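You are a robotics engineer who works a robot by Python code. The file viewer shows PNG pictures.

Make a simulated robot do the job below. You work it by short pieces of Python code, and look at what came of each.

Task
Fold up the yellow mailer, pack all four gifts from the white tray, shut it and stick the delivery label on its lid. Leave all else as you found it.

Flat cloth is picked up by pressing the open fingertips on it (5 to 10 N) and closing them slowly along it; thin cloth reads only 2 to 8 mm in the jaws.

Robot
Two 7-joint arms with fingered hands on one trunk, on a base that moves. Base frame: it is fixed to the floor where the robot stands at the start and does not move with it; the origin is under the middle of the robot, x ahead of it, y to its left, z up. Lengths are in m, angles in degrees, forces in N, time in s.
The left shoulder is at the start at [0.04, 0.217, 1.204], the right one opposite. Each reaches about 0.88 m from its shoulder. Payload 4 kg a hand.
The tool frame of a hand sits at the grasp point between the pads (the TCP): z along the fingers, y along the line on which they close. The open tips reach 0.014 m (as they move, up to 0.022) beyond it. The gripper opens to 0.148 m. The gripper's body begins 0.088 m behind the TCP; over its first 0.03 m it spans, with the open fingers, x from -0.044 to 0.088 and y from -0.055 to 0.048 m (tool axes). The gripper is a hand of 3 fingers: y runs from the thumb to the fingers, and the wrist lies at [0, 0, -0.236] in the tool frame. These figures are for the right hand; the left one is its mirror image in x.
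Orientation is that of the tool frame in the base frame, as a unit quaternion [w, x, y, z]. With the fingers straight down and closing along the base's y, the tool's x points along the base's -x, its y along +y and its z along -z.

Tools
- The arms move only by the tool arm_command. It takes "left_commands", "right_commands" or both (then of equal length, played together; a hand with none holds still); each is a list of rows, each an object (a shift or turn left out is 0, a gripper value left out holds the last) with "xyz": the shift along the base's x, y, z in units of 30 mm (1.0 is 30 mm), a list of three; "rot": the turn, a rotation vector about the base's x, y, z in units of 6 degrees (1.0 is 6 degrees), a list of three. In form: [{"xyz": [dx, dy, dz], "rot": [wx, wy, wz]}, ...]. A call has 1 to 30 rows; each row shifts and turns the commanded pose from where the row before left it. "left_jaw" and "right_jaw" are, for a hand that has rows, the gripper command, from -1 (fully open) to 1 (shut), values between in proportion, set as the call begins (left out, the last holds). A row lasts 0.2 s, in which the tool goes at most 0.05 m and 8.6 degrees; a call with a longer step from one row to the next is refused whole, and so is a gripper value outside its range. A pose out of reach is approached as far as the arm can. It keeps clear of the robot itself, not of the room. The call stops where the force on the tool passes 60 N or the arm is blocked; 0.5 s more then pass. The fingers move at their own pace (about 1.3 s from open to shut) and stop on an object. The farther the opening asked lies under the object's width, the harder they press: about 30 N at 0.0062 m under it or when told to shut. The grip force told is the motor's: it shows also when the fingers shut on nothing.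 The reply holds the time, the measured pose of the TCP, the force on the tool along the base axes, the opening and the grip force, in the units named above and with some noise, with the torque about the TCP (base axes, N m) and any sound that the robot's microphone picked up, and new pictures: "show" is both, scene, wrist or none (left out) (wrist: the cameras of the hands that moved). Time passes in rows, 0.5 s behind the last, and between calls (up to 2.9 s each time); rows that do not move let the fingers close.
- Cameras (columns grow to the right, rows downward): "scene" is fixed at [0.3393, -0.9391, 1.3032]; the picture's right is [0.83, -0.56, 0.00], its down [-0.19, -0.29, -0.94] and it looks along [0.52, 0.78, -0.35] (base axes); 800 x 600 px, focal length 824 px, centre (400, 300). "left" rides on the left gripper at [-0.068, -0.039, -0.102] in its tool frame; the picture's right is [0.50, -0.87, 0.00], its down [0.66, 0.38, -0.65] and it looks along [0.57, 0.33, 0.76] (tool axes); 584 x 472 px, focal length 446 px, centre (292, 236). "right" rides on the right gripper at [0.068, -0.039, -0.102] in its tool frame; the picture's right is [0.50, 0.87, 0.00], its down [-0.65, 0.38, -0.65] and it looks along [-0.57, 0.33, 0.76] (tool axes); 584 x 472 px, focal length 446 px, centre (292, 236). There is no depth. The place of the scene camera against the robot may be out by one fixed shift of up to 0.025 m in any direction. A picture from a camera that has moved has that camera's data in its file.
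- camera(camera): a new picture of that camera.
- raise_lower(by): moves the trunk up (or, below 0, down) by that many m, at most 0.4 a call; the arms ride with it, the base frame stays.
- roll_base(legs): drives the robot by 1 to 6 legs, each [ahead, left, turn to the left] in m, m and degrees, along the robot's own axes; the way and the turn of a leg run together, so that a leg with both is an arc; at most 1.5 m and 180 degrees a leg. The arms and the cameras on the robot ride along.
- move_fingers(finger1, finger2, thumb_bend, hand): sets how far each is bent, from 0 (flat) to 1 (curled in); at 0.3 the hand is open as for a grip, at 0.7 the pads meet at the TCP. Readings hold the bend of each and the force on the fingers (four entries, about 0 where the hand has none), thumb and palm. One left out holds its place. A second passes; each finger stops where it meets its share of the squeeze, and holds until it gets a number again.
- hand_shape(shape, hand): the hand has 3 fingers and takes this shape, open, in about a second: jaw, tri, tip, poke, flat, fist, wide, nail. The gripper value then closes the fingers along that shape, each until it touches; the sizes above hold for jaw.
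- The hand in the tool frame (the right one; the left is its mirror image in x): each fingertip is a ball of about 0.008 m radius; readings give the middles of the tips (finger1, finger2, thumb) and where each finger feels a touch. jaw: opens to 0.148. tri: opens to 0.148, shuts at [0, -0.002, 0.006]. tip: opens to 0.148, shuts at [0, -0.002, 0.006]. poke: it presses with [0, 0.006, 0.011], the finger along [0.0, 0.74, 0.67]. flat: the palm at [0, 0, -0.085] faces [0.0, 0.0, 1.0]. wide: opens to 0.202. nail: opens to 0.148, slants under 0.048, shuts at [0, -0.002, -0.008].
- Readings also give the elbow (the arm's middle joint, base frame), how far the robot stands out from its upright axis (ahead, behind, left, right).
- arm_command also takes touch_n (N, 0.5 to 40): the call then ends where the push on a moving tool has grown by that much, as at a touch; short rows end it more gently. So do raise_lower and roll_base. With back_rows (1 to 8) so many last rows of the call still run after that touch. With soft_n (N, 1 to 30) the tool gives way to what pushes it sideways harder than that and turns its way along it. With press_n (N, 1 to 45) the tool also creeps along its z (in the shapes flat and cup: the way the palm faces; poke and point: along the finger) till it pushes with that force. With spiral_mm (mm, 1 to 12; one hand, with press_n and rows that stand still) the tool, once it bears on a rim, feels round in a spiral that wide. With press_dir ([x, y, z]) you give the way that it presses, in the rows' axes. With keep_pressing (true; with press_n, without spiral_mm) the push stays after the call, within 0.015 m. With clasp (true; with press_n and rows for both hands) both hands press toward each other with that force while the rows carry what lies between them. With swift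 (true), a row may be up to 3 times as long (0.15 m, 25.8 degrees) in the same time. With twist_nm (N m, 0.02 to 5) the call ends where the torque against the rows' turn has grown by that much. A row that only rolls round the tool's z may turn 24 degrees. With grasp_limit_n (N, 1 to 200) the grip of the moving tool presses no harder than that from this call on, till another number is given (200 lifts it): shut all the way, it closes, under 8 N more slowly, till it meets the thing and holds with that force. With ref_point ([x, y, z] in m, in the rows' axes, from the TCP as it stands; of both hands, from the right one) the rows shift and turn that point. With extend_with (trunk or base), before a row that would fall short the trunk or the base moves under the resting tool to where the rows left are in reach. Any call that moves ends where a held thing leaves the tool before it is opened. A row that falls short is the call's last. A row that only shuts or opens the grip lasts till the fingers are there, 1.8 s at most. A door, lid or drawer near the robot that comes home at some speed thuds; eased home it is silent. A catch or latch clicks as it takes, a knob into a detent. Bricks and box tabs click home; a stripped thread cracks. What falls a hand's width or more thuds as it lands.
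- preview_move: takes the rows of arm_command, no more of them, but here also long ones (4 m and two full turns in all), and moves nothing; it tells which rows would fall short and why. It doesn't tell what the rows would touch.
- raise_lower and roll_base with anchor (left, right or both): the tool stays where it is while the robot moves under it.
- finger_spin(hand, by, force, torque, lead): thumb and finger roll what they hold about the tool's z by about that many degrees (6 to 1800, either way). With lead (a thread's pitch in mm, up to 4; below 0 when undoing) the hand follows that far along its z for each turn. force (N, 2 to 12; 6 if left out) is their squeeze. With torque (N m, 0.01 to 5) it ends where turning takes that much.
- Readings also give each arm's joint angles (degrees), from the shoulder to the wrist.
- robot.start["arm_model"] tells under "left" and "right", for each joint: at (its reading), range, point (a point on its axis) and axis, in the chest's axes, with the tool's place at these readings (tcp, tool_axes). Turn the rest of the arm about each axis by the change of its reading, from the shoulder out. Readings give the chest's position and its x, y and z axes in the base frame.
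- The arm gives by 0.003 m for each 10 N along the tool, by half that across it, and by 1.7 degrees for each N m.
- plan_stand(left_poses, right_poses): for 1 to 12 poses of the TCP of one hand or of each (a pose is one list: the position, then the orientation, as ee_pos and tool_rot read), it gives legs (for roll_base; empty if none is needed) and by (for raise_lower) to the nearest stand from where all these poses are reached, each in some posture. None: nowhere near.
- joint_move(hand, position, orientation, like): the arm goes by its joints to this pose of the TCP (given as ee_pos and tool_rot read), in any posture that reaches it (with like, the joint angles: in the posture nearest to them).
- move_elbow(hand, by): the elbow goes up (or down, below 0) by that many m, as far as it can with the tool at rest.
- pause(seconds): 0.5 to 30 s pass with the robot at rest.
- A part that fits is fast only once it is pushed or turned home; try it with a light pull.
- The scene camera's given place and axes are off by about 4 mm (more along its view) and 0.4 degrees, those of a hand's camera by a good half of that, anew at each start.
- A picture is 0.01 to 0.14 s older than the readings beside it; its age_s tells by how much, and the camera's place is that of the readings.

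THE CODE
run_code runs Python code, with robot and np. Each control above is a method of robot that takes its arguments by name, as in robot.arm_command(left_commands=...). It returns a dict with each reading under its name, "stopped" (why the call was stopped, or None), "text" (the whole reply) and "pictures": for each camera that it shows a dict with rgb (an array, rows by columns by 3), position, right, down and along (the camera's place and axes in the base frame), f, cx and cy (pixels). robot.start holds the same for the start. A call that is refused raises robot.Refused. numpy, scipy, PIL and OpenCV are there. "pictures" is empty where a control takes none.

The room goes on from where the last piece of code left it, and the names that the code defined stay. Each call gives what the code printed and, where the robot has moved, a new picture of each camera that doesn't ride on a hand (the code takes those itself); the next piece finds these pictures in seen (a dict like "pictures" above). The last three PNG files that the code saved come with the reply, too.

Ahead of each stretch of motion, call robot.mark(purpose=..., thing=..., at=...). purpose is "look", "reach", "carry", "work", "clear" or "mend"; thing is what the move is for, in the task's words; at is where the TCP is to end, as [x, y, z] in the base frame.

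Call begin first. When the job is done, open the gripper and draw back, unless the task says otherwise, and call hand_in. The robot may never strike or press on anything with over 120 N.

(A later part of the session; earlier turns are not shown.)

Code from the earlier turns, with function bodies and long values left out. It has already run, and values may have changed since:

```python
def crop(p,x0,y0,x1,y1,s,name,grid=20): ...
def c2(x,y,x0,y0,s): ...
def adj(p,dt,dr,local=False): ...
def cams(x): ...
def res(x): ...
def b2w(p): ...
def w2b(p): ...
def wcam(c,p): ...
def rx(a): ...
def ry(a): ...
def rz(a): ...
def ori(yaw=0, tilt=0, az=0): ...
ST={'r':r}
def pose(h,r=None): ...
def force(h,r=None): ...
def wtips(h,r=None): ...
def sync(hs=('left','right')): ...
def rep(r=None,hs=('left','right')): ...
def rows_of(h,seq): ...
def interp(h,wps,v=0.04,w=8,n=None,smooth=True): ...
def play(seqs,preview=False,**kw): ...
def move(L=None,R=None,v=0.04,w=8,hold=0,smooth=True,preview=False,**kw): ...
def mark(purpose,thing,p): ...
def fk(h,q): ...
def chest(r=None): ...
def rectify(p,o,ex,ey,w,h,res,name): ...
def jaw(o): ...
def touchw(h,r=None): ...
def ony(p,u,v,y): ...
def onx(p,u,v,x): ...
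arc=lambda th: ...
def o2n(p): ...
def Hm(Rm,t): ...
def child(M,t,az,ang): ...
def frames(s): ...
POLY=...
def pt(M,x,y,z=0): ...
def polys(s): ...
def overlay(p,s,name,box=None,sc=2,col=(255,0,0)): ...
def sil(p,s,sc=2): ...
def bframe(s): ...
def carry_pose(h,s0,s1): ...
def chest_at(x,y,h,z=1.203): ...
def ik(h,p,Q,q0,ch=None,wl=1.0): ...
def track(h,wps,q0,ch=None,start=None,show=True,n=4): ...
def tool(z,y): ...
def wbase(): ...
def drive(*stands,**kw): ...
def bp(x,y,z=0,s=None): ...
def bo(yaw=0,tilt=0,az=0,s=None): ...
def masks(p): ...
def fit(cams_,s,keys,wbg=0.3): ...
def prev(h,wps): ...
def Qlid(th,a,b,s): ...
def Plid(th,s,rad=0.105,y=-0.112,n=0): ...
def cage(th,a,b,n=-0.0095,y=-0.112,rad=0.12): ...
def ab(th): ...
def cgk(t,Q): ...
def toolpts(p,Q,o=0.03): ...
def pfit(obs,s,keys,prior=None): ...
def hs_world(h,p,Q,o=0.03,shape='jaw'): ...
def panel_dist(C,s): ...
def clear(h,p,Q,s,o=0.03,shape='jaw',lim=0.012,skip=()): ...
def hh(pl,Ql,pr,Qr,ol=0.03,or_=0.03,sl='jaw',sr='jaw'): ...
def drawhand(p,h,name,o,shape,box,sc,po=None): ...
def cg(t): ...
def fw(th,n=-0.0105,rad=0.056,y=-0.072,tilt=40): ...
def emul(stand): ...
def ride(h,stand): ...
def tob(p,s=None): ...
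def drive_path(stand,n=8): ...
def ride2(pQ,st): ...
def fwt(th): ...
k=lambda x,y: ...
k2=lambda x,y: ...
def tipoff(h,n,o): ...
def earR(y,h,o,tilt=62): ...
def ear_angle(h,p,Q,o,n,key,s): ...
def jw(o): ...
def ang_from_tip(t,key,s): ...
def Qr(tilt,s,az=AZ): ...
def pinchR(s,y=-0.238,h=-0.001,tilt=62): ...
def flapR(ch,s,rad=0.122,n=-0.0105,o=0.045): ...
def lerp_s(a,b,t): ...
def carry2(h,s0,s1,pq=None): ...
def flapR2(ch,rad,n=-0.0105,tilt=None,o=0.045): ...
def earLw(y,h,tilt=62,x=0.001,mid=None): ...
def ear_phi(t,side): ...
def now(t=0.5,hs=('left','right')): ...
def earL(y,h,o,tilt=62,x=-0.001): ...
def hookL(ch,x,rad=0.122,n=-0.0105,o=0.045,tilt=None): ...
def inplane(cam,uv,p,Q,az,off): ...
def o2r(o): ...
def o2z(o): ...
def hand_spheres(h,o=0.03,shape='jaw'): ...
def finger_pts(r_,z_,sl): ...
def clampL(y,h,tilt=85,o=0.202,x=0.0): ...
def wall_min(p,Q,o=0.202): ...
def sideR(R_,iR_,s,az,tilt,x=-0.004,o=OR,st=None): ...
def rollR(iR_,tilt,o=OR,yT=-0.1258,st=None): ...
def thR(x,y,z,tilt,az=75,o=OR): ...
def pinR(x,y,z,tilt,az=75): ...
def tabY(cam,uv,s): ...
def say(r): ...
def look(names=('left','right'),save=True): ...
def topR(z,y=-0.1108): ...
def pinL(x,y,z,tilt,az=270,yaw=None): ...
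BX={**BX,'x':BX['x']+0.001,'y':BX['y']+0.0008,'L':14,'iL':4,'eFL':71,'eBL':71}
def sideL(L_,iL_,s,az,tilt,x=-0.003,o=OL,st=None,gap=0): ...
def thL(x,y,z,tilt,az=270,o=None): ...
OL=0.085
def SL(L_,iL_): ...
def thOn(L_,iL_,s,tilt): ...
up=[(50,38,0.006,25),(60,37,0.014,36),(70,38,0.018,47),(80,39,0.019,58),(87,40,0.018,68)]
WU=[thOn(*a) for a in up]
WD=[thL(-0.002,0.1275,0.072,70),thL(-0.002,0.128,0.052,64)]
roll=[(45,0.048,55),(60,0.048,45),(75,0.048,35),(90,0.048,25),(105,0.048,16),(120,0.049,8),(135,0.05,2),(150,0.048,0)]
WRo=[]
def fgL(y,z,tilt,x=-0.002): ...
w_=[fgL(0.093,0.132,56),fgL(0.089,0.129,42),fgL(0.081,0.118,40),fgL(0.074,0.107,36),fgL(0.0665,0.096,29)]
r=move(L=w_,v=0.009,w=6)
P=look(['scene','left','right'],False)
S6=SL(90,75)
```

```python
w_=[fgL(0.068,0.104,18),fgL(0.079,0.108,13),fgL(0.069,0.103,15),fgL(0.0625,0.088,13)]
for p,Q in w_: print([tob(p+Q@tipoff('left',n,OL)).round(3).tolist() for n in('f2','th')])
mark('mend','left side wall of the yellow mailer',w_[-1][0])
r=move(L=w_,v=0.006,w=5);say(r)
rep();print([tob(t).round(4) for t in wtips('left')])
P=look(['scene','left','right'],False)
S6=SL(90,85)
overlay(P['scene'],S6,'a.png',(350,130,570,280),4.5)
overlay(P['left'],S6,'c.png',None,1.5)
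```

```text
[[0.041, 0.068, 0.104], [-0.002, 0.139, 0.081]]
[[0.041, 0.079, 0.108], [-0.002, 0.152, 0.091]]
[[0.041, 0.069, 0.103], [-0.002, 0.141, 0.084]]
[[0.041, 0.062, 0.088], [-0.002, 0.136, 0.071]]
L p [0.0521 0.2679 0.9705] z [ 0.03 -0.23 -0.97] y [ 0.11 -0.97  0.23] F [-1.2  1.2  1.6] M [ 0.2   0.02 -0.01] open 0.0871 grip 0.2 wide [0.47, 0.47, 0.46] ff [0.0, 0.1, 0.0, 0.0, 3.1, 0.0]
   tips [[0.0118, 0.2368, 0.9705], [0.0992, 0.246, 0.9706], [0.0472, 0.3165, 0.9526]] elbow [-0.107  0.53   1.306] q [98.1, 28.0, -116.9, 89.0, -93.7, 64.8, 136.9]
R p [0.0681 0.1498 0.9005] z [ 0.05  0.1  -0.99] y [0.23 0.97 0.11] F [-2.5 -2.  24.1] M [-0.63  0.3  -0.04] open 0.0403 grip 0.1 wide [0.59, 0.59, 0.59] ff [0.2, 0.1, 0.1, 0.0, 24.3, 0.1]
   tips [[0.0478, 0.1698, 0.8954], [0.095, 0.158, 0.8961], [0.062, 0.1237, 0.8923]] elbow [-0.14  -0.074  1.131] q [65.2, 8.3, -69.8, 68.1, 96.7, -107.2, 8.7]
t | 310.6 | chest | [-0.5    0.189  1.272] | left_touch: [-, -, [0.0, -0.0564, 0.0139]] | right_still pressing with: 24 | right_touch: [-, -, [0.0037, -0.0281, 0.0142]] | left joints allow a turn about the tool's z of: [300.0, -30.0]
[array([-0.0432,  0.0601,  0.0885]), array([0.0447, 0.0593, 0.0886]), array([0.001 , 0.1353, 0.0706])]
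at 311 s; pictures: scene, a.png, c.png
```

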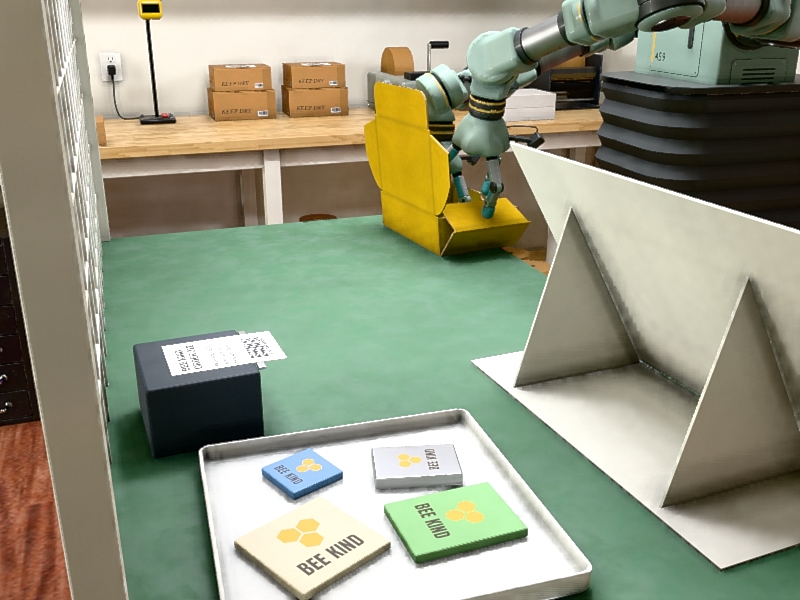

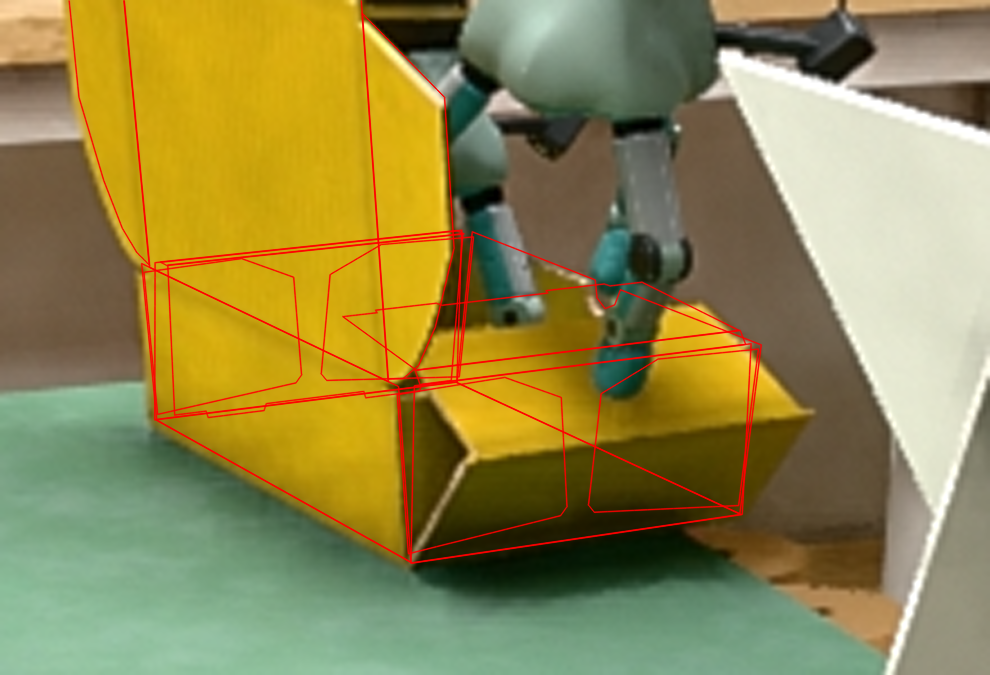

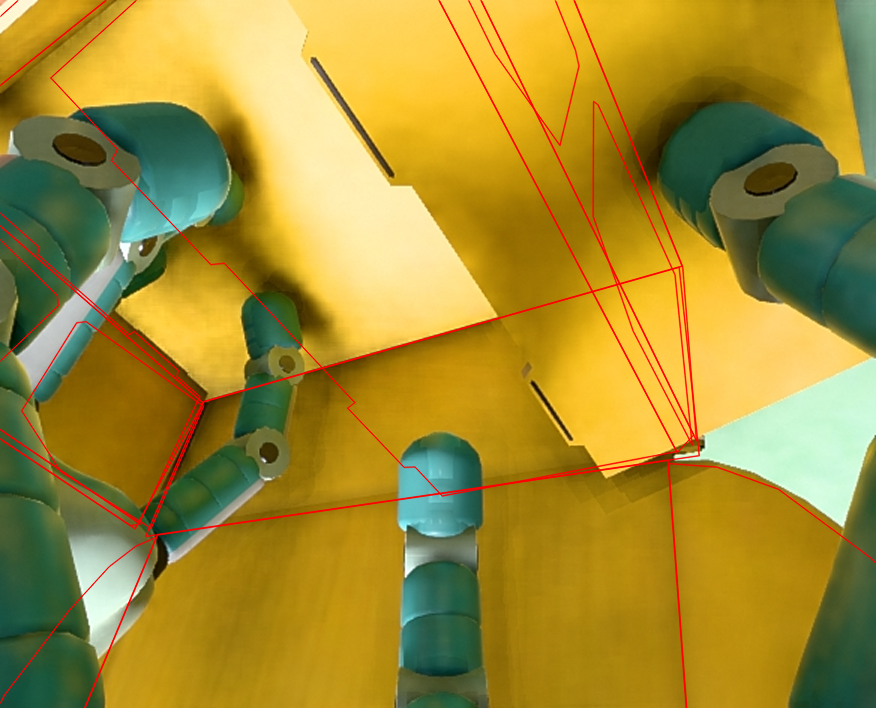

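```python
P=look(('scene','left','right'))
rep()
```

```text
L p [0.0521 0.2679 0.9705] z [ 0.03 -0.23 -0.97] y [ 0.11 -0.97  0.23] F [-1.2  1.2  1.6] M [ 0.2   0.02 -0.01] open 0.0871 grip 0.2 wide [0.47, 0.47, 0.46] ff [0.0, 0.1, 0.0, 0.0, 3.1, 0.0]
   tips [[0.0118, 0.2368, 0.9705], [0.0992, 0.246, 0.9706], [0.0472, 0.3165, 0.9526]] elbow [-0.107  0.53   1.306] q [98.1, 28.0, -116.9, 89.0, -93.7, 64.8, 136.9]
R p [0.0681 0.1498 0.9005] z [ 0.05  0.1  -0.99] y [0.23 0.97 0.11] F [-2.5 -2.  24.1] M [-0.63  0.3  -0.04] open 0.0403 grip 0.1 wide [0.59, 0.59, 0.59] ff [0.2, 0.1, 0.1, 0.0, 24.3, 0.1]
   tips [[0.0478, 0.1698, 0.8954], [0.095, 0.158, 0.8961], [0.062, 0.1237, 0.8923]] elbow [-0.14  -0.074  1.131] q [65.2, 8.3, -69.8, 68.1, 96.7, -107.2, 8.7]
t | 310.6 | chest | [-0.5    0.189  1.272] | left_touch: [-, -, [0.0, -0.0564, 0.0139]] | right_still pressing with: 24 | right_touch: [-, -, [0.0037, -0.0281, 0.0142]] | left joints allow a turn about the tool's z of: [300.0, -30.0]
at 311 s; pictures: scene.png, left.png, right.png
```

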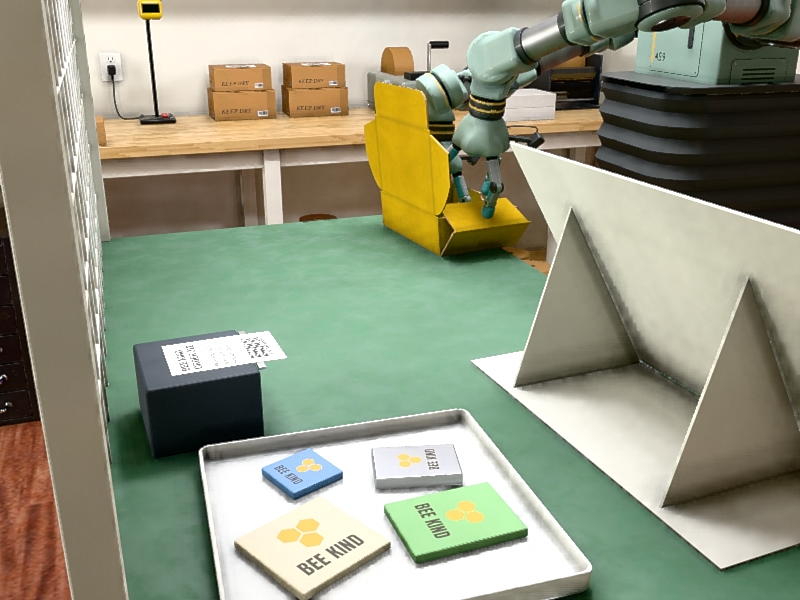

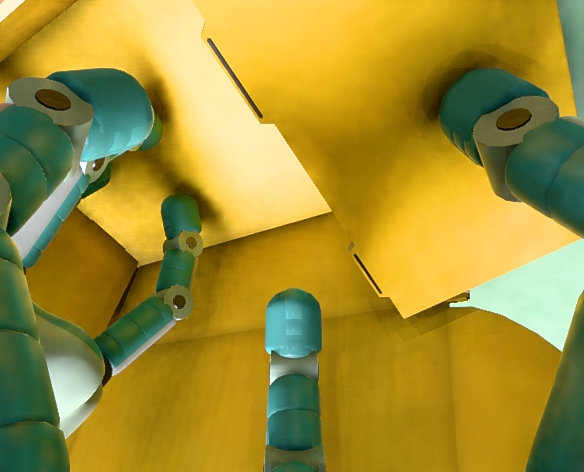

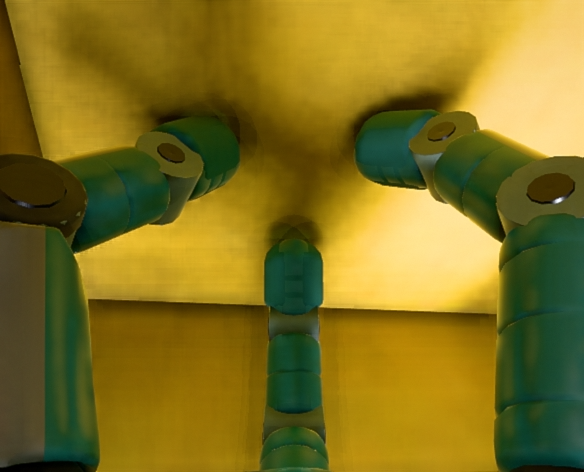

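```python
crop(P['scene'],410,160,550,270,7,'a.png',10)
s={**BX,'L':47,'iL':113,'eFL':85,'eBL':85}
overlay(P['scene'],s,'b.png',(350,70,560,280),4)
overlay(P['left'],s,'c.png',None,2)
print(POLY)
```

```text
{'base': [(-0.074, -0.115), (0.074, -0.115), (0.074, 0.115), (-0.074, 0.115)], 'F': [(0, -0.114), (0.068, -0.114), (0.068, -0.01), (0.061, -0.007), (0.058, 0), (0.061, 0.007), (0.068, 0.01), (0.068, 0.114), (0, 0.114)], 'B': [(0, -0.114), (0.0695, -0.114), (0.0695, 0.114), (0, 0.114)], 'lid': [(0, -0.106), (0.1435, -0.106), (0.1435, 0.106), (0, 0.106)], 'tuck': [(0, -0.101), (0.044, -0.101), (0.058, -0.095), (0.064, -0.081), (0.064, 0.081), (0.058, 0.095), (0.044, 0.101), (0, 0.101)], 'eFR': array([[ 0.   , -0.003],
       [ 0.067, -0.003],
       [ 0.07 , -0.006],
       [ 0.07 , -0.05 ],
       [ 0.046, -0.063],
       [ 0.   , -0.066]]), 'eBL': array([[ 0.   , -0.003],
       [ 0.067, -0.003],
       [ 0.07 , -0.006],
       [ 0.07 , -0.05 ],
       [ 0.046, -0.063],
       [ 0.   , -0.066]]), 'eFL': array([[0.   , 0.003],
       [0.067, 0.003],
       [0.07 , 0.006],
       [0.07 , 0.05 ],
       [0.046, 0.063],
       [0.   , 0.066]]), 'eBR': array([[0.   , 0.003],
       [0.067, 0.003],
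       [0.07 , 0.006],
       [0.07 , 0.05 ],
       [0.046, 0.063],
       [0.   , 0.066]]), 'dL': array([[ 0.   , -0.001],
       [ 0.012, -0.004],
       [ 0.025, -0.012],
       [ 0.04 , -0.03 ],
       [ 0.058, -0.063],
       [ 0.058, -0.117],
       [ 0.   , -0.138]]), 'dR': array([[0.   , 0.001],
       [0.012, 0.004],
       [0.025, 0.012],
       [0.04 , 0.03 ],
       [0.058, 0.063],
       [0.058, 0.117],
       [0.   , 0.138]]), 'L': [(0, -0.0745), (0.069, -0.0745), (0.069, 0.0745), (0, 0.0745)], 'sL': [(0, -0.072), (0.0063, -0.072), (0.0063, 0.072), (0, 0.072)], 'iL': [(0, -0.0715), (0.066, -0.068), (0.066, -0.053), (0.069, -0.052), (0.069, -0.025), (0.066, -0.024), (0.066, 0.024), (0.069, 0.025), (0.069, 0.052), (0.066, 0.053), (0.066, 0.068), (0, 0.0715)], 'R': [(0, -0.0745), (0.069, -0.0745), (0.069, 0.0745), (0, 0.0745)], 'sR': [(0, -0.072), (0.0063, -0.072), (0.0063, 0.072), (0, 0.072)], 'iR': [(0, -0.0715), (0.066, -0.068), (0.066, -0.053), (0.069, -0.052), (0.069, -0.025), (0.066, -0.024), (0.066, 0.024), (0.069, 0.025), (0.069, 0.052), (0.066, 0.053), (0.066, 0.068), (0, 0.0715)]}
at 311 s; pictures: a.png, b.png, c.png
```

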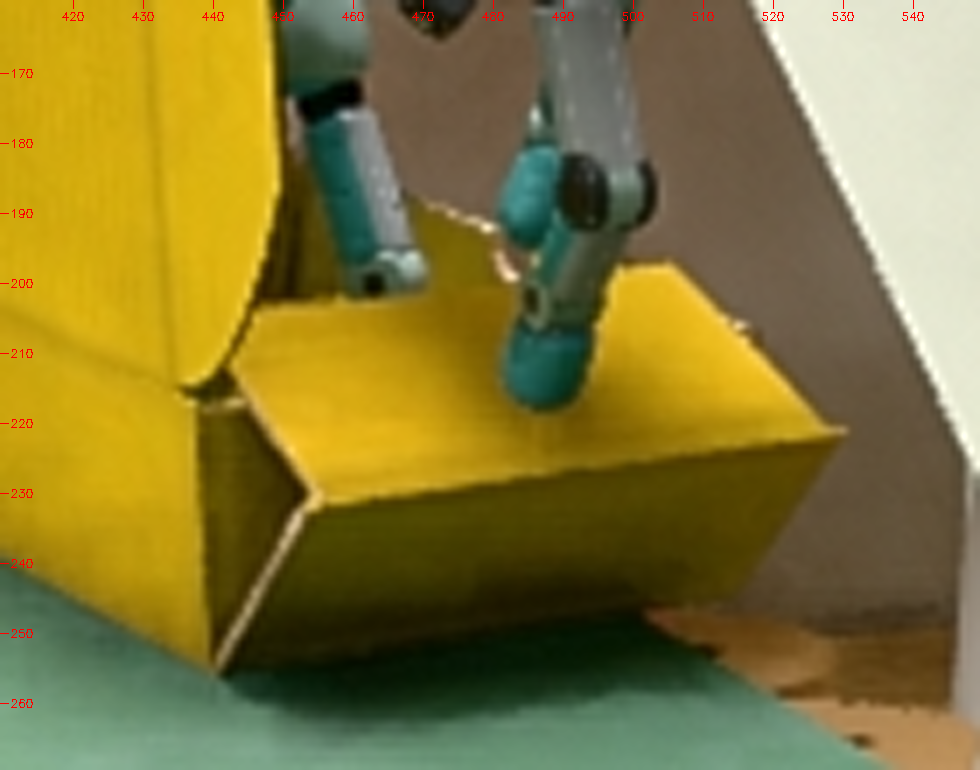

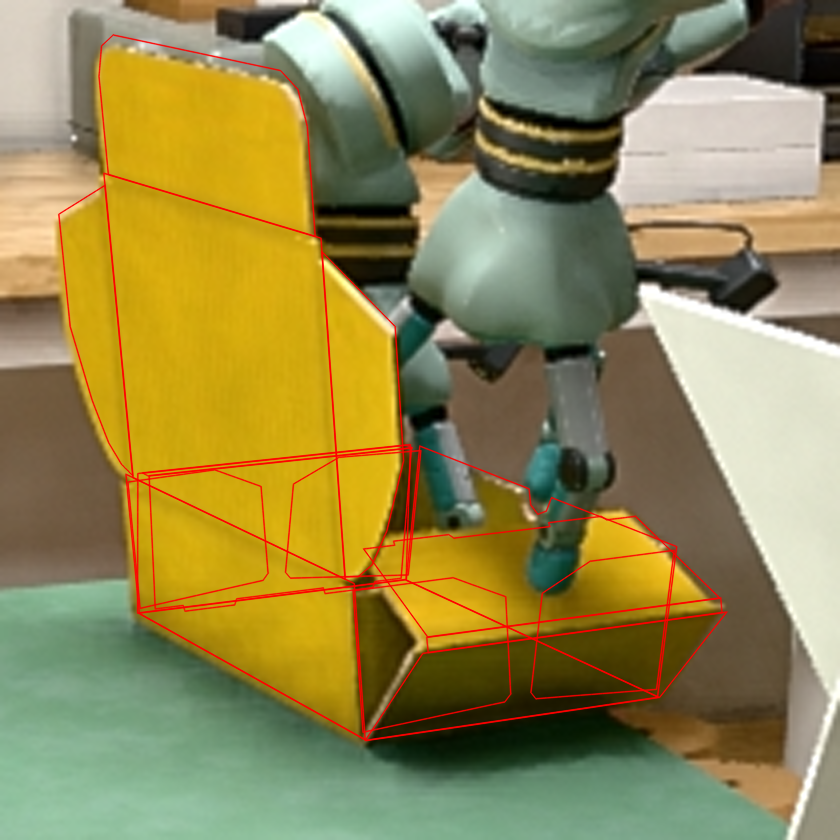

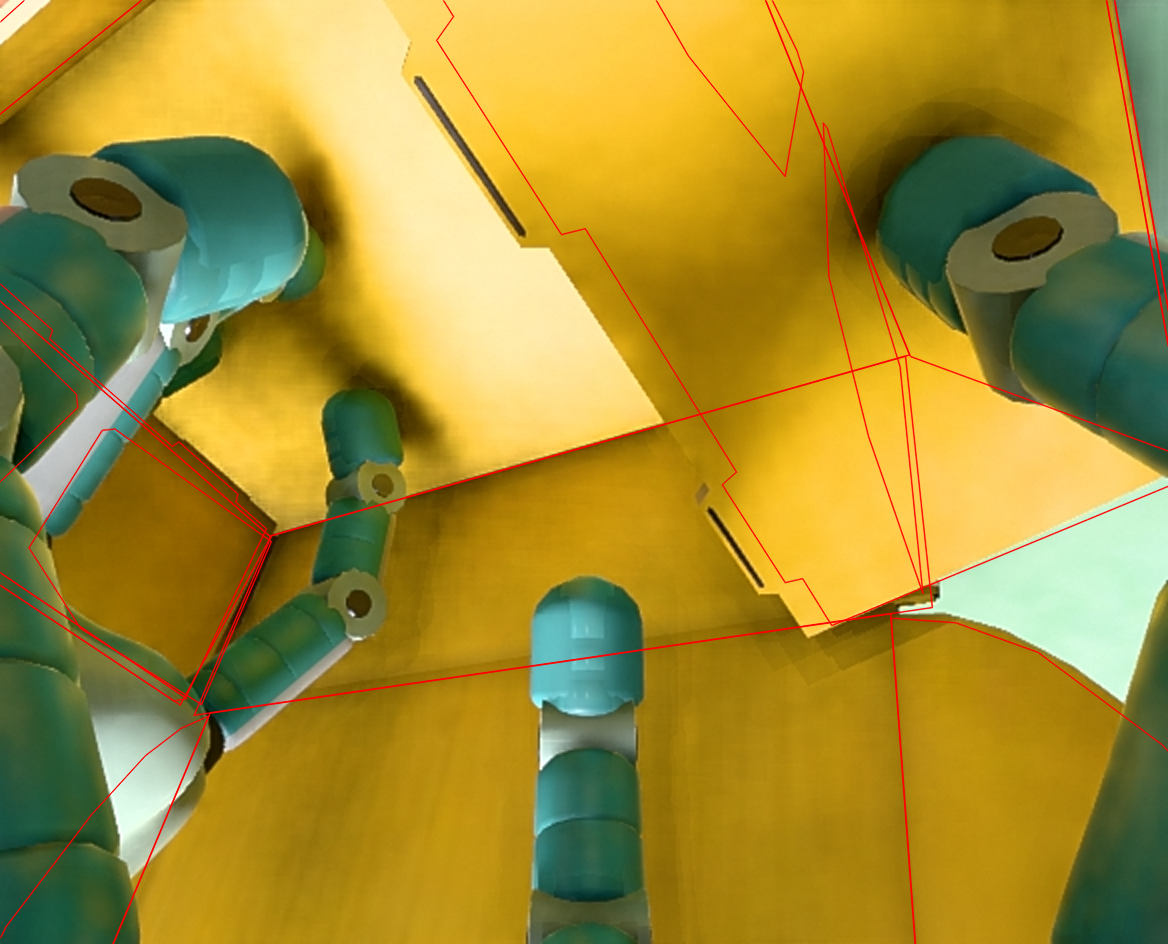

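```python
l=P['left'];sc_=P['scene']
obs=[(l,'iL',0.066,-0.068,(403.5,318)),(l,'iL',0.066,0.053,(205,19.5)),(l,'iL',0.069,0.052,(200.5,36)),(l,'iL',0.069,0.025,(260.5,122.5)),(l,'iL',0.066,0.024,(274,123.5)),
(sc_,'L',0.069,-0.0745,(454.5,231.5)),(sc_,'L',0.069,0.0745,(530,221.5)),(sc_,'iL',0.066,0.068,(505.5,197))]
s=pfit(obs,s,['L','iL']);print(s)
overlay(l,s,'c.png',None,2)
M=frames(s)
for k,a in (('L',0.069),('iL',0),('iL',0.066),('iL',0.069)): print(k,a,tob(pt(M[k],a,0)).round(4))
print([tob(t).round(4) for t in wtips('left',ST['r'])])
```

```text
res [-1.6 -0.9  1.7  1.5 -1.9 -3.5  2.1  3.9  0.4  0.2 -0.5 -1.4 -0.1 -1.6  1.3  0.2]
{'x': 0.0615, 'y': 0.182, 'yaw': 6.4925, 'B': 84.5, 'F': 85, 'lid': 0, 'eFR': 90, 'eBR': 90, 'R': 91, 'iR': 180, 'eFL': 85, 'eBL': 85, 'L': 51.5301, 'iL': 110.4622, 'z': 0.882, 'roll': 0, 'pitch': 0}
L 0.069 [0.     0.1579 0.054 ]
iL 0 [0.     0.1561 0.0601]
iL 0.066 [0.     0.0933 0.0805]
iL 0.069 [0.     0.0905 0.0814]
[array([-0.0432,  0.0601,  0.0885]), array([0.0447, 0.0593, 0.0886]), array([0.001 , 0.1353, 0.0706])]
at 311 s; pictures: c.png
```

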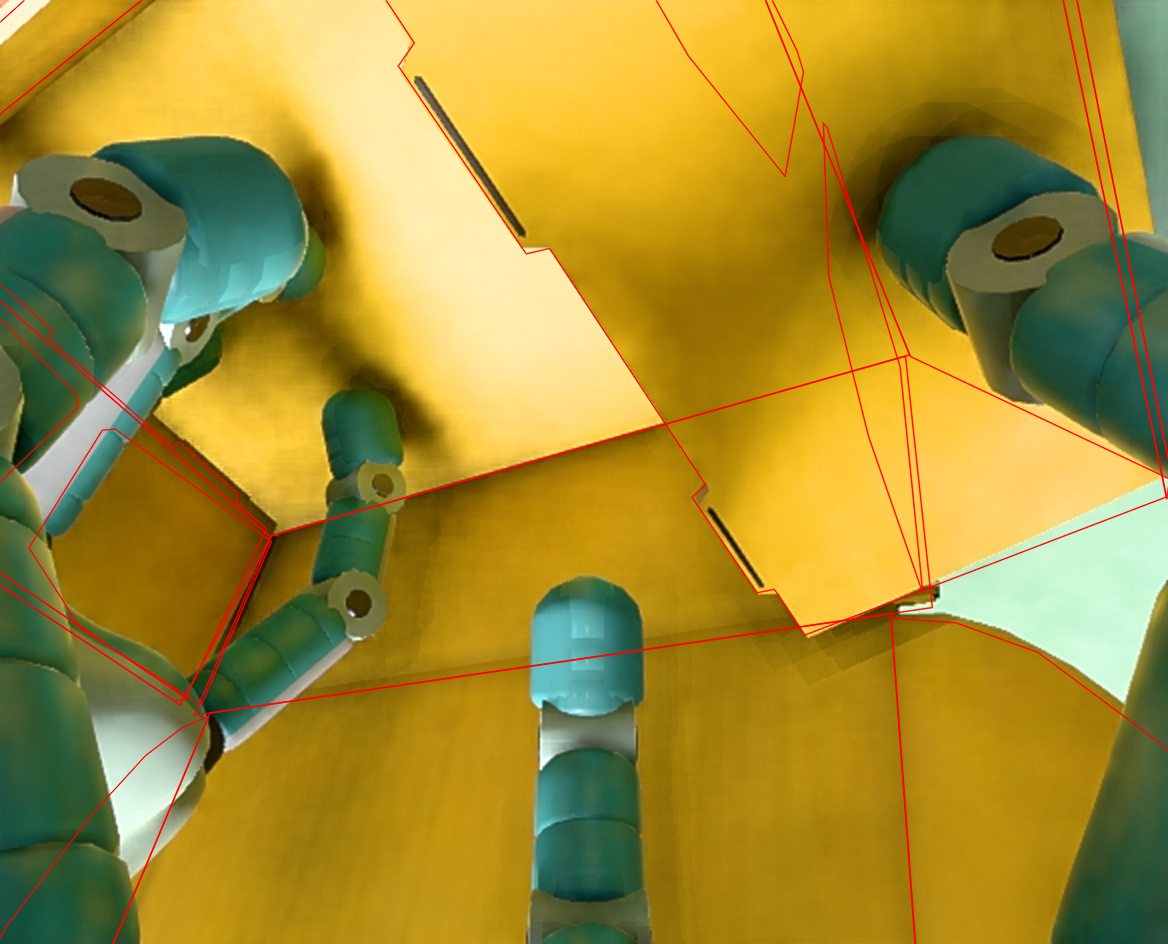

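```python
pr,Qr=pose('right')
rest=SL(45,58)
A=[fgL(0.070,0.125,20),fgL(0.105,0.147,26),fgL(0.165,0.145,30),fgL(0.185,0.120,30)]
for p,Q in A: print(tob(p).round(3),'th',tob(p+Q@tipoff('left','th',OL)).round(3),clear('left',p,Q,rest,OL),'|',hh(p,Q,pr,Qr,OL,0.04))
Bw=[]
for L_,i_,s_,t_ in [(45,58,0.036,30),(60,55,0.036,30),(75,55,0.037,30),(90,58,0.038,30),(90,75,0.041,30),(90,90,0.044,27),(90,105,0.046,22),(90,120,0.048,17),(90,135,0.05,13),(90,150,0.05,10)]:
    p,Q,S=sideL(L_,i_,s_,270,t_,x=-0.002,o=OL);Bw.append((p,Q))
    print(L_,i_,'f',tob(p+Q@(tipoff('left','f1',OL)+tipoff('left','f2',OL))/2).round(3),'th',tob(p+Q@tipoff('left','th',OL)).round(3),clear('left',p,Q,S,OL,skip=('iL',)),'|',hh(p,Q,pr,Qr,OL,0.04))
q=track('left',A+Bw,ST['r']['left_joint angles'])
```

```text
[-0.002  0.096  0.122] th [-0.002  0.14   0.099] iL-th0:-8 iL-th1:-5 iL-thtip:6 | f1tip-palm:61
[-0.002  0.13   0.141] th [-0.002  0.172  0.114] iL-thtip:10 | f1tip-palm:97
[-0.002  0.19   0.138] th [-0.002  0.23   0.107]  | f1tip-palm:156
[-0.002  0.21   0.113] th [-0.002  0.25   0.082]  | f1tip-f12:172
45 58 f [-0.002  0.167  0.092] th [-0.002  0.232  0.055]  | f1tip-f12:147
60 55 f [-0.002  0.144  0.103] th [-0.002  0.209  0.065]  | f1tip-f12:127
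75 55 f [-0.002  0.115  0.108] th [-0.002  0.18   0.07 ]  | f1tip-f12:102
90 58 f [-0.002  0.085  0.103] th [-0.002  0.15   0.066]  | f1tip-f12:73
90 75 f [-0.002  0.074  0.094] th [-0.002  0.139  0.057]  | f1tip-f12:59
90 90 f [-0.002  0.067  0.083] th [-0.002  0.133  0.049] L-thtip:8 L-th0:12 eFL-thtip:12 | f1tip-f12:48
90 105 f [-0.002  0.063  0.071] th [-0.002  0.133  0.042] L-thtip:8 L-th0:10 eFL-thtip:11 | f1tip-f12:42
90 120 f [-0.002  0.063  0.057] th [-0.002  0.135  0.035] L-thtip:10 | f1tip-f12:41
90 135 f [-0.002  0.067  0.043] th [-0.002  0.14   0.026]  | f11-f12:45
90 150 f [-0.002  0.075  0.032] th [-0.002  0.149  0.019]  | f11-f12:52
l [0.049 0.277 1.004] err 0.0 q [  93.   35. -105.   91.  -97.   70.  132.] elb [-0.13  0.57  1.28] wr [0.04 0.36 1.23]
l [0.045 0.311 1.023] err 0.0 q [ 90.  44. -97.  94. -95.  71. 125.] elb [-0.16  0.62  1.27] wr [0.03 0.41 1.24]
l [0.038 0.37  1.02 ] err 0.0 q [ 86.  52. -93.  94. -92.  72. 115.] elb [-0.19  0.66  1.25] wr [0.02 0.49 1.22]
l [0.036 0.39  0.995] err 0.0 q [ 82.  54. -92.  92. -92.  71. 111.] elb [-0.2   0.67  1.24] wr [0.02 0.51 1.2 ]
l [0.038 0.372 0.967] err 0.0 q [ 78.  52. -91.  91. -94.  69. 113.] elb [-0.19  0.66  1.22] wr [0.02 0.49 1.17]
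l [0.04  0.349 0.978] err 0.0 q [ 79.  49. -89.  92. -97.  70. 117.] elb [-0.18  0.65  1.22] wr [0.03 0.47 1.18]
l [0.044 0.321 0.982] err 0.0 q [ 79.  46. -88.  92. -99.  70. 121.] elb [-0.17  0.63  1.22] wr [0.03 0.44 1.19]
l [0.047 0.291 0.978] err 0.0 q [  78.   42.  -87.   92. -101.   70.  125.] elb [-0.16  0.61  1.21] wr [0.03 0.41 1.18]
l [0.048 0.28  0.969] err 0.0 q [  76.   41.  -87.   91. -103.   70.  126.] elb [-0.15  0.6   1.2 ] wr [0.03 0.4  1.17]
l [0.049 0.273 0.959] err 0.0 q [  77.   38.  -88.   90. -106.   71.  127.] elb [-0.14  0.59  1.2 ] wr [0.04 0.38 1.17]
l [0.05  0.27  0.949] err 0.0 q [  78.   35.  -90.   89. -110.   75.  129.] elb [-0.13  0.57  1.21] wr [0.04 0.36 1.17]
l [0.049 0.27  0.937] err 0.0 q [  78.   33.  -92.   87. -114.   79.  131.] elb [-0.13  0.56  1.21] wr [0.04 0.34 1.16]
l [0.049 0.274 0.925] err 0.0 q [  79.   31.  -93.   86. -117.   81.  131.] elb [-0.12  0.55  1.21] wr [0.04 0.33 1.15]
l [0.048 0.282 0.916] err 0.0 q [  79.   30.  -95.   85. -118.   83.  131.] elb [-0.12  0.54  1.21] wr [0.04 0.32 1.15]
at 311 s; pictures: none, as the robot has not moved
```

```python
A2=[fgL(0.074,0.122,20),fgL(0.112,0.146,26),fgL(0.165,0.143,30),fgL(0.186,0.118,30)]
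mark('mend','left side wall of the mailer',A2[-1][0])
r=move(L=A2,v=0.022,w=7);rep(hs=('left',))
P=look(('scene','left'))
overlay(P['scene'],rest,'b.png',(350,70,560,280),4)
```

```text
L p [0.0378 0.3891 0.992 ] z [ 0.06 -0.5  -0.86] y [ 0.1  -0.86  0.5 ] F [ 0.6 -0.  -0.4] M [ 0.02 -0.   -0.05] open 0.0864 grip 0.0 wide [0.47, 0.47, 0.47] ff [0.0, 0.0, 0.0, 0.0, 0.1, 0.1]
   tips [[-0.0027, 0.3593, 1.0], [0.0847, 0.3682, 0.9999], [0.0336, 0.4292, 0.961]] elbow [-0.194  0.664  1.274] q [92.8, 53.3, -108.4, 93.2, -81.5, 61.6, 111.2]
t | 313.0 | chest | [-0.501  0.19   1.271] | right_still pressing with: 24 | right_touch: [-, -, [0.004, -0.0287, 0.014]] | left joints allow a turn about the tool's z of: [280.0, -60.0]
at 313 s; pictures: scene, scene.png, left.png, b.png
```

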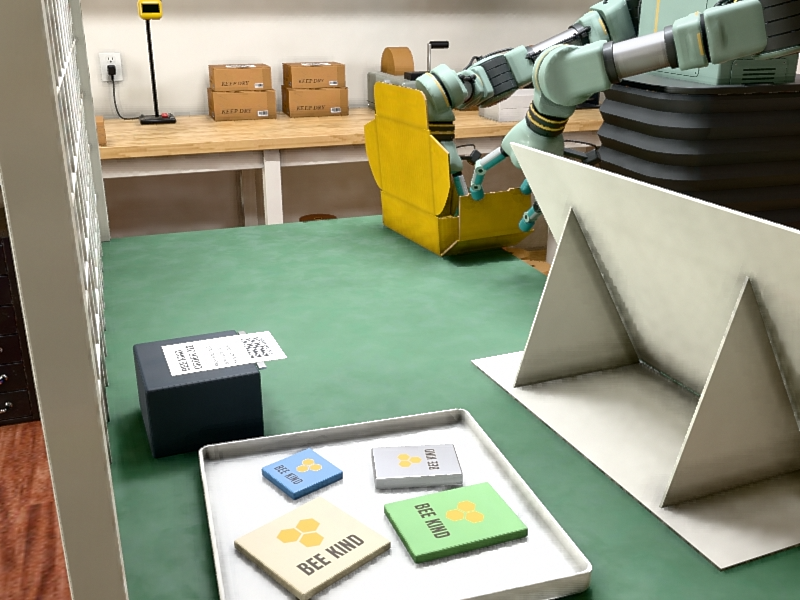

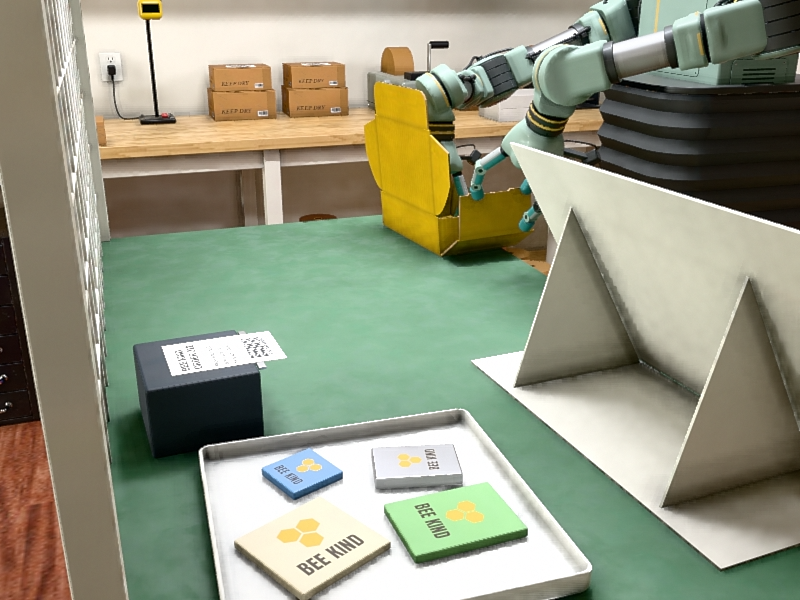

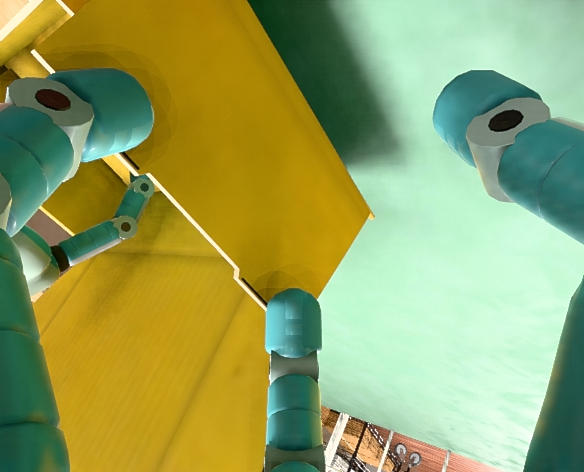

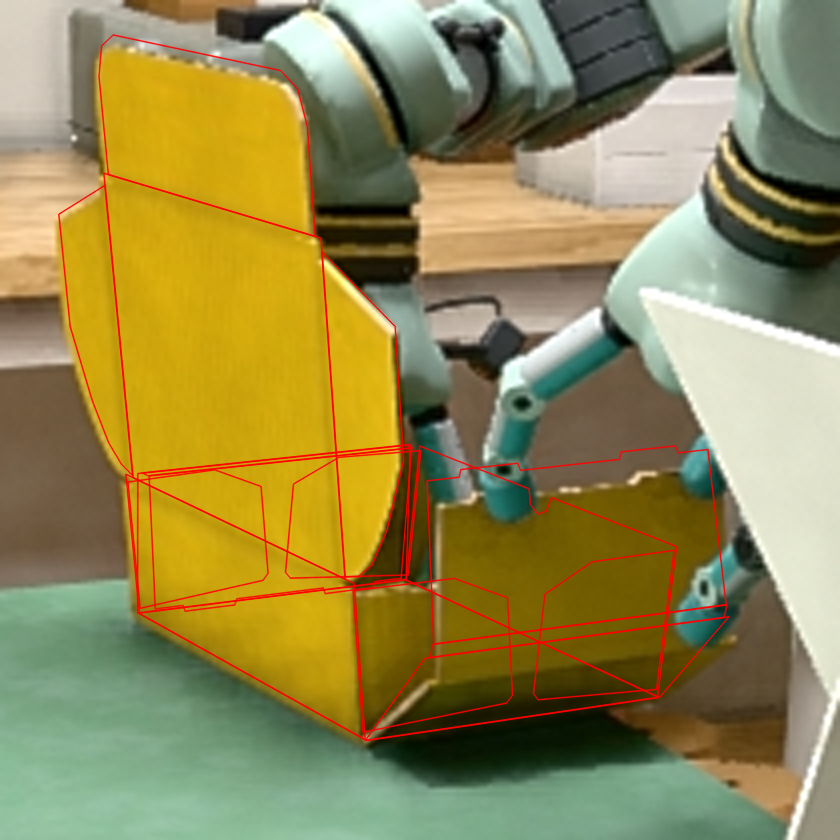

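```python
l=P['left'];sc_=P['scene']
crop(l,0,0,400,330,3,'a.png',20)
obs=[(l,'L',0.069,-0.0745,(375,217)),(l,'iL',0.066,-0.024,(238,267)),(l,'iL',0.069,-0.025,(237,277)),(l,'iL',0.069,0.052,(34,49)),
(sc_,'L',0.069,-0.0745,c2(435,684,350,70,4)),(sc_,'L',0.069,0.0745,c2(737,641,350,70,4)),(sc_,'iL',0.066,-0.068,c2(438,505,350,70,4))]
s=pfit(obs,SL(35,65),['L','iL']);print(s)
overlay(l,s,'c.png',None,2);overlay(P['scene'],s,'b.png',(350,70,560,280),4)
M=frames(s)
for k,a in (('L',0.069),('iL',0),('iL',0.066),('iL',0.069)): print(k,a,tob(pt(M[k],a,0)).round(4))
```

```text
res [-7.3  0.5  0.5 -0.9 -1.4 -3.  42.7 56.4 -0.6 -0.8 -0.  -0.7  2.2  0.1]
{'x': 0.0615, 'y': 0.182, 'yaw': 6.4925, 'B': 84.5, 'F': 85, 'lid': 0, 'eFR': 90, 'eBR': 90, 'R': 91, 'iR': 180, 'eFL': 81.16666666666667, 'eBL': 81.16666666666667, 'L': 36.4275, 'iL': 58.9846, 'z': 0.882, 'roll': 0, 'pitch': 0}
L 0.069 [0.     0.1705 0.041 ]
iL 0 [0.     0.1731 0.0467]
iL 0.066 [0.     0.1669 0.1124]
iL 0.069 [0.     0.1666 0.1154]
at 313 s; pictures: a.png, c.png, b.png
```

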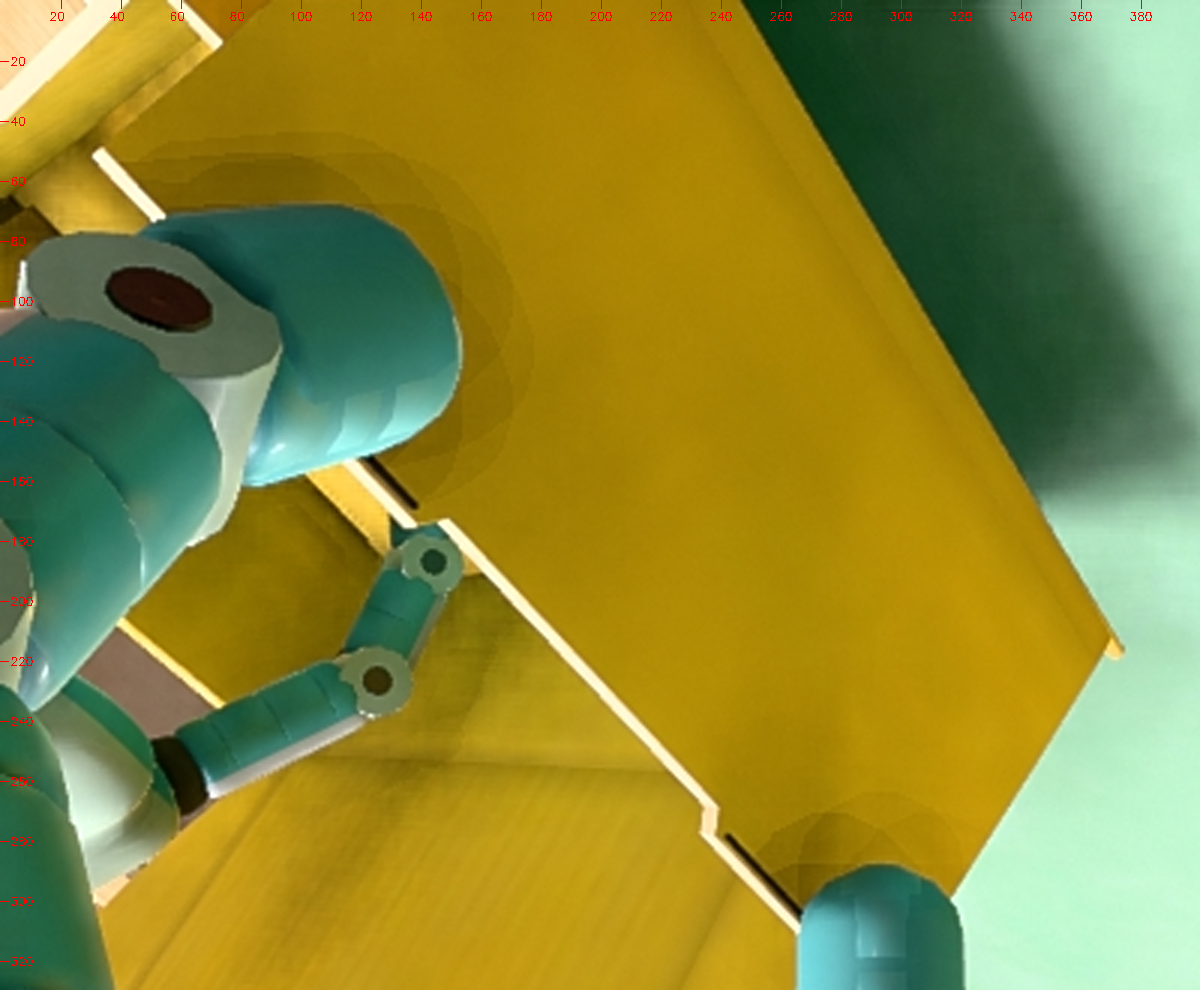

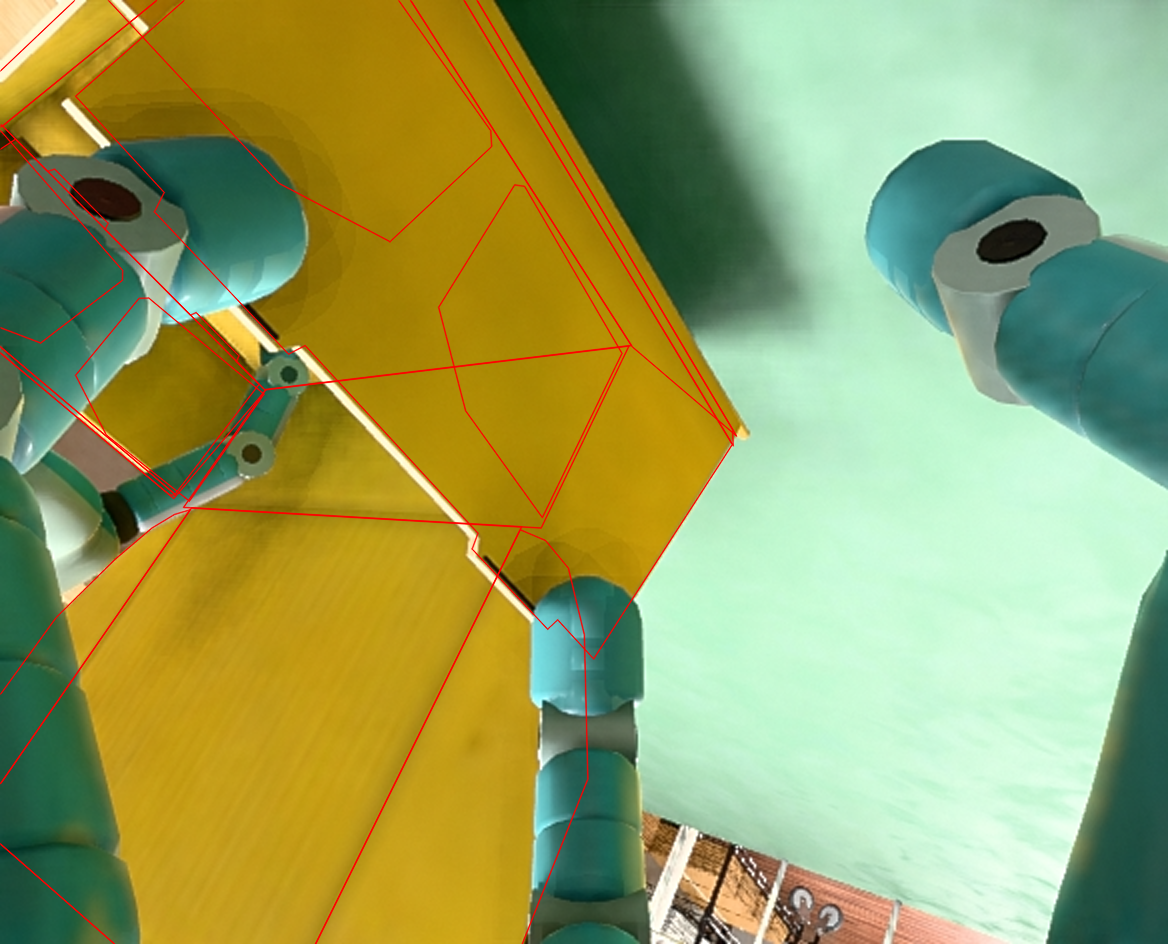

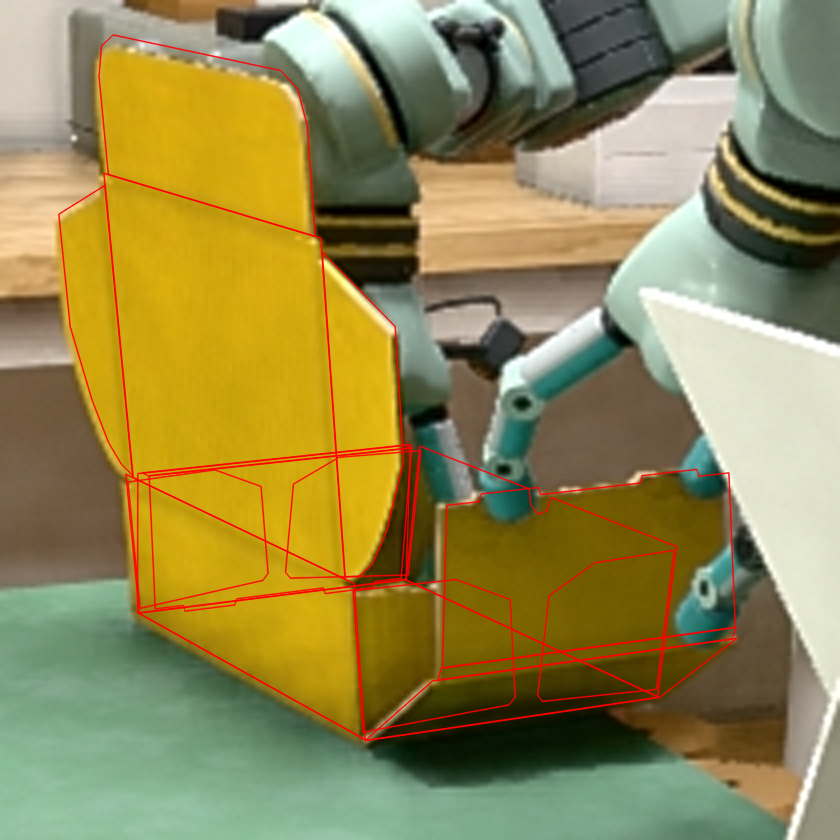

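```python
Bw=[]
for L_,i_,s_,t_ in [(36,58,0.033,30),(50,56,0.034,30),(65,55,0.036,30),(80,55,0.038,30),(91,60,0.040,30),(91,75,0.043,29)]:
    p,Q,S=sideL(L_,i_,s_,270,t_,x=-0.002,o=OL);Bw.append((p,Q))
    print(L_,i_,'f',tob(p+Q@(tipoff('left','f1',OL)+tipoff('left','f2',OL))/2).round(3),'th',tob(p+Q@tipoff('left','th',OL)).round(3),clear('left',p,Q,S,OL,skip=('iL',)),'|',hh(p,Q,pr,Qr,OL,0.04))
Bw=[fgL(0.190,0.092,30)]+Bw
mark('work','left side wall of the mailer',Bw[-1][0])
r=move(L=Bw,v=0.013,w=6);rep()
P=look(('scene','left'))
overlay(P['scene'],SL(90,76),'b.png',(350,70,560,280),4);overlay(P['left'],SL(90,76),'c.png',None,2)
```

```text
36 58 f [-0.002  0.181  0.08 ] th [-0.002  0.246  0.042]  | f1tip-f12:159
50 56 f [-0.002  0.161  0.094] th [-0.002  0.226  0.057]  | f1tip-f12:142
65 55 f [-0.002  0.135  0.105] th [-0.002  0.199  0.068]  | f1tip-f12:119
80 55 f [-0.002  0.105  0.108] th [-0.002  0.17   0.07 ]  | f1tip-f12:93
91 60 f [-0.002  0.08   0.103] th [-0.002  0.145  0.065]  | f1tip-f12:69
91 75 f [-0.002  0.071  0.094] th [-0.002  0.136  0.058]  | f1tip-f12:56
L p [0.0504 0.2757 0.9689] z [ 0.06 -0.48 -0.87] y [ 0.1  -0.87  0.49] F [0.1 0.  0.4] M [-0.01  0.03  0.  ] open 0.0858 grip 0.0 wide [0.46, 0.47, 0.47] ff [0.7, 0.0, 0.0, 0.0, 0.4, 0.0]
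   tips [[0.0099, 0.2456, 0.9763], [0.0974, 0.2558, 0.9769], [0.046, 0.3166, 0.9387]] elbow [-0.134  0.588  1.265] q [90.7, 38.5, -109.4, 91.8, -86.6, 53.8, 129.1]
R p [0.0681 0.1497 0.9007] z [ 0.05  0.1  -0.99] y [0.23 0.97 0.11] F [-2.  -1.8 25.1] M [-0.61  0.29 -0.05] open 0.0397 grip 0.2 wide [0.59, 0.59, 0.59] ff [0.1, 0.0, 0.0, 0.0, 24.1, 0.1]
   tips [[0.0478, 0.1697, 0.8956], [0.095, 0.1579, 0.8963], [0.0617, 0.1239, 0.8938]] elbow [-0.14  -0.074  1.131] q [65.0, 8.3, -69.8, 68.0, 96.6, -107.1, 8.5]
t | 316.4 | chest | [-0.5    0.189  1.272] | left_touch: [[-0.048, 0.0223, 0.0153], -, [-0.0003, -0.0441, 0.0079]] | right_still pressing with: 24 | right_touch: [-, -, [0.0037, -0.0276, 0.0137]] | left joints allow a turn about the tool's z of: [300.0, -70.0]
at 316 s; pictures: scene, left.png, b.png, c.png
```

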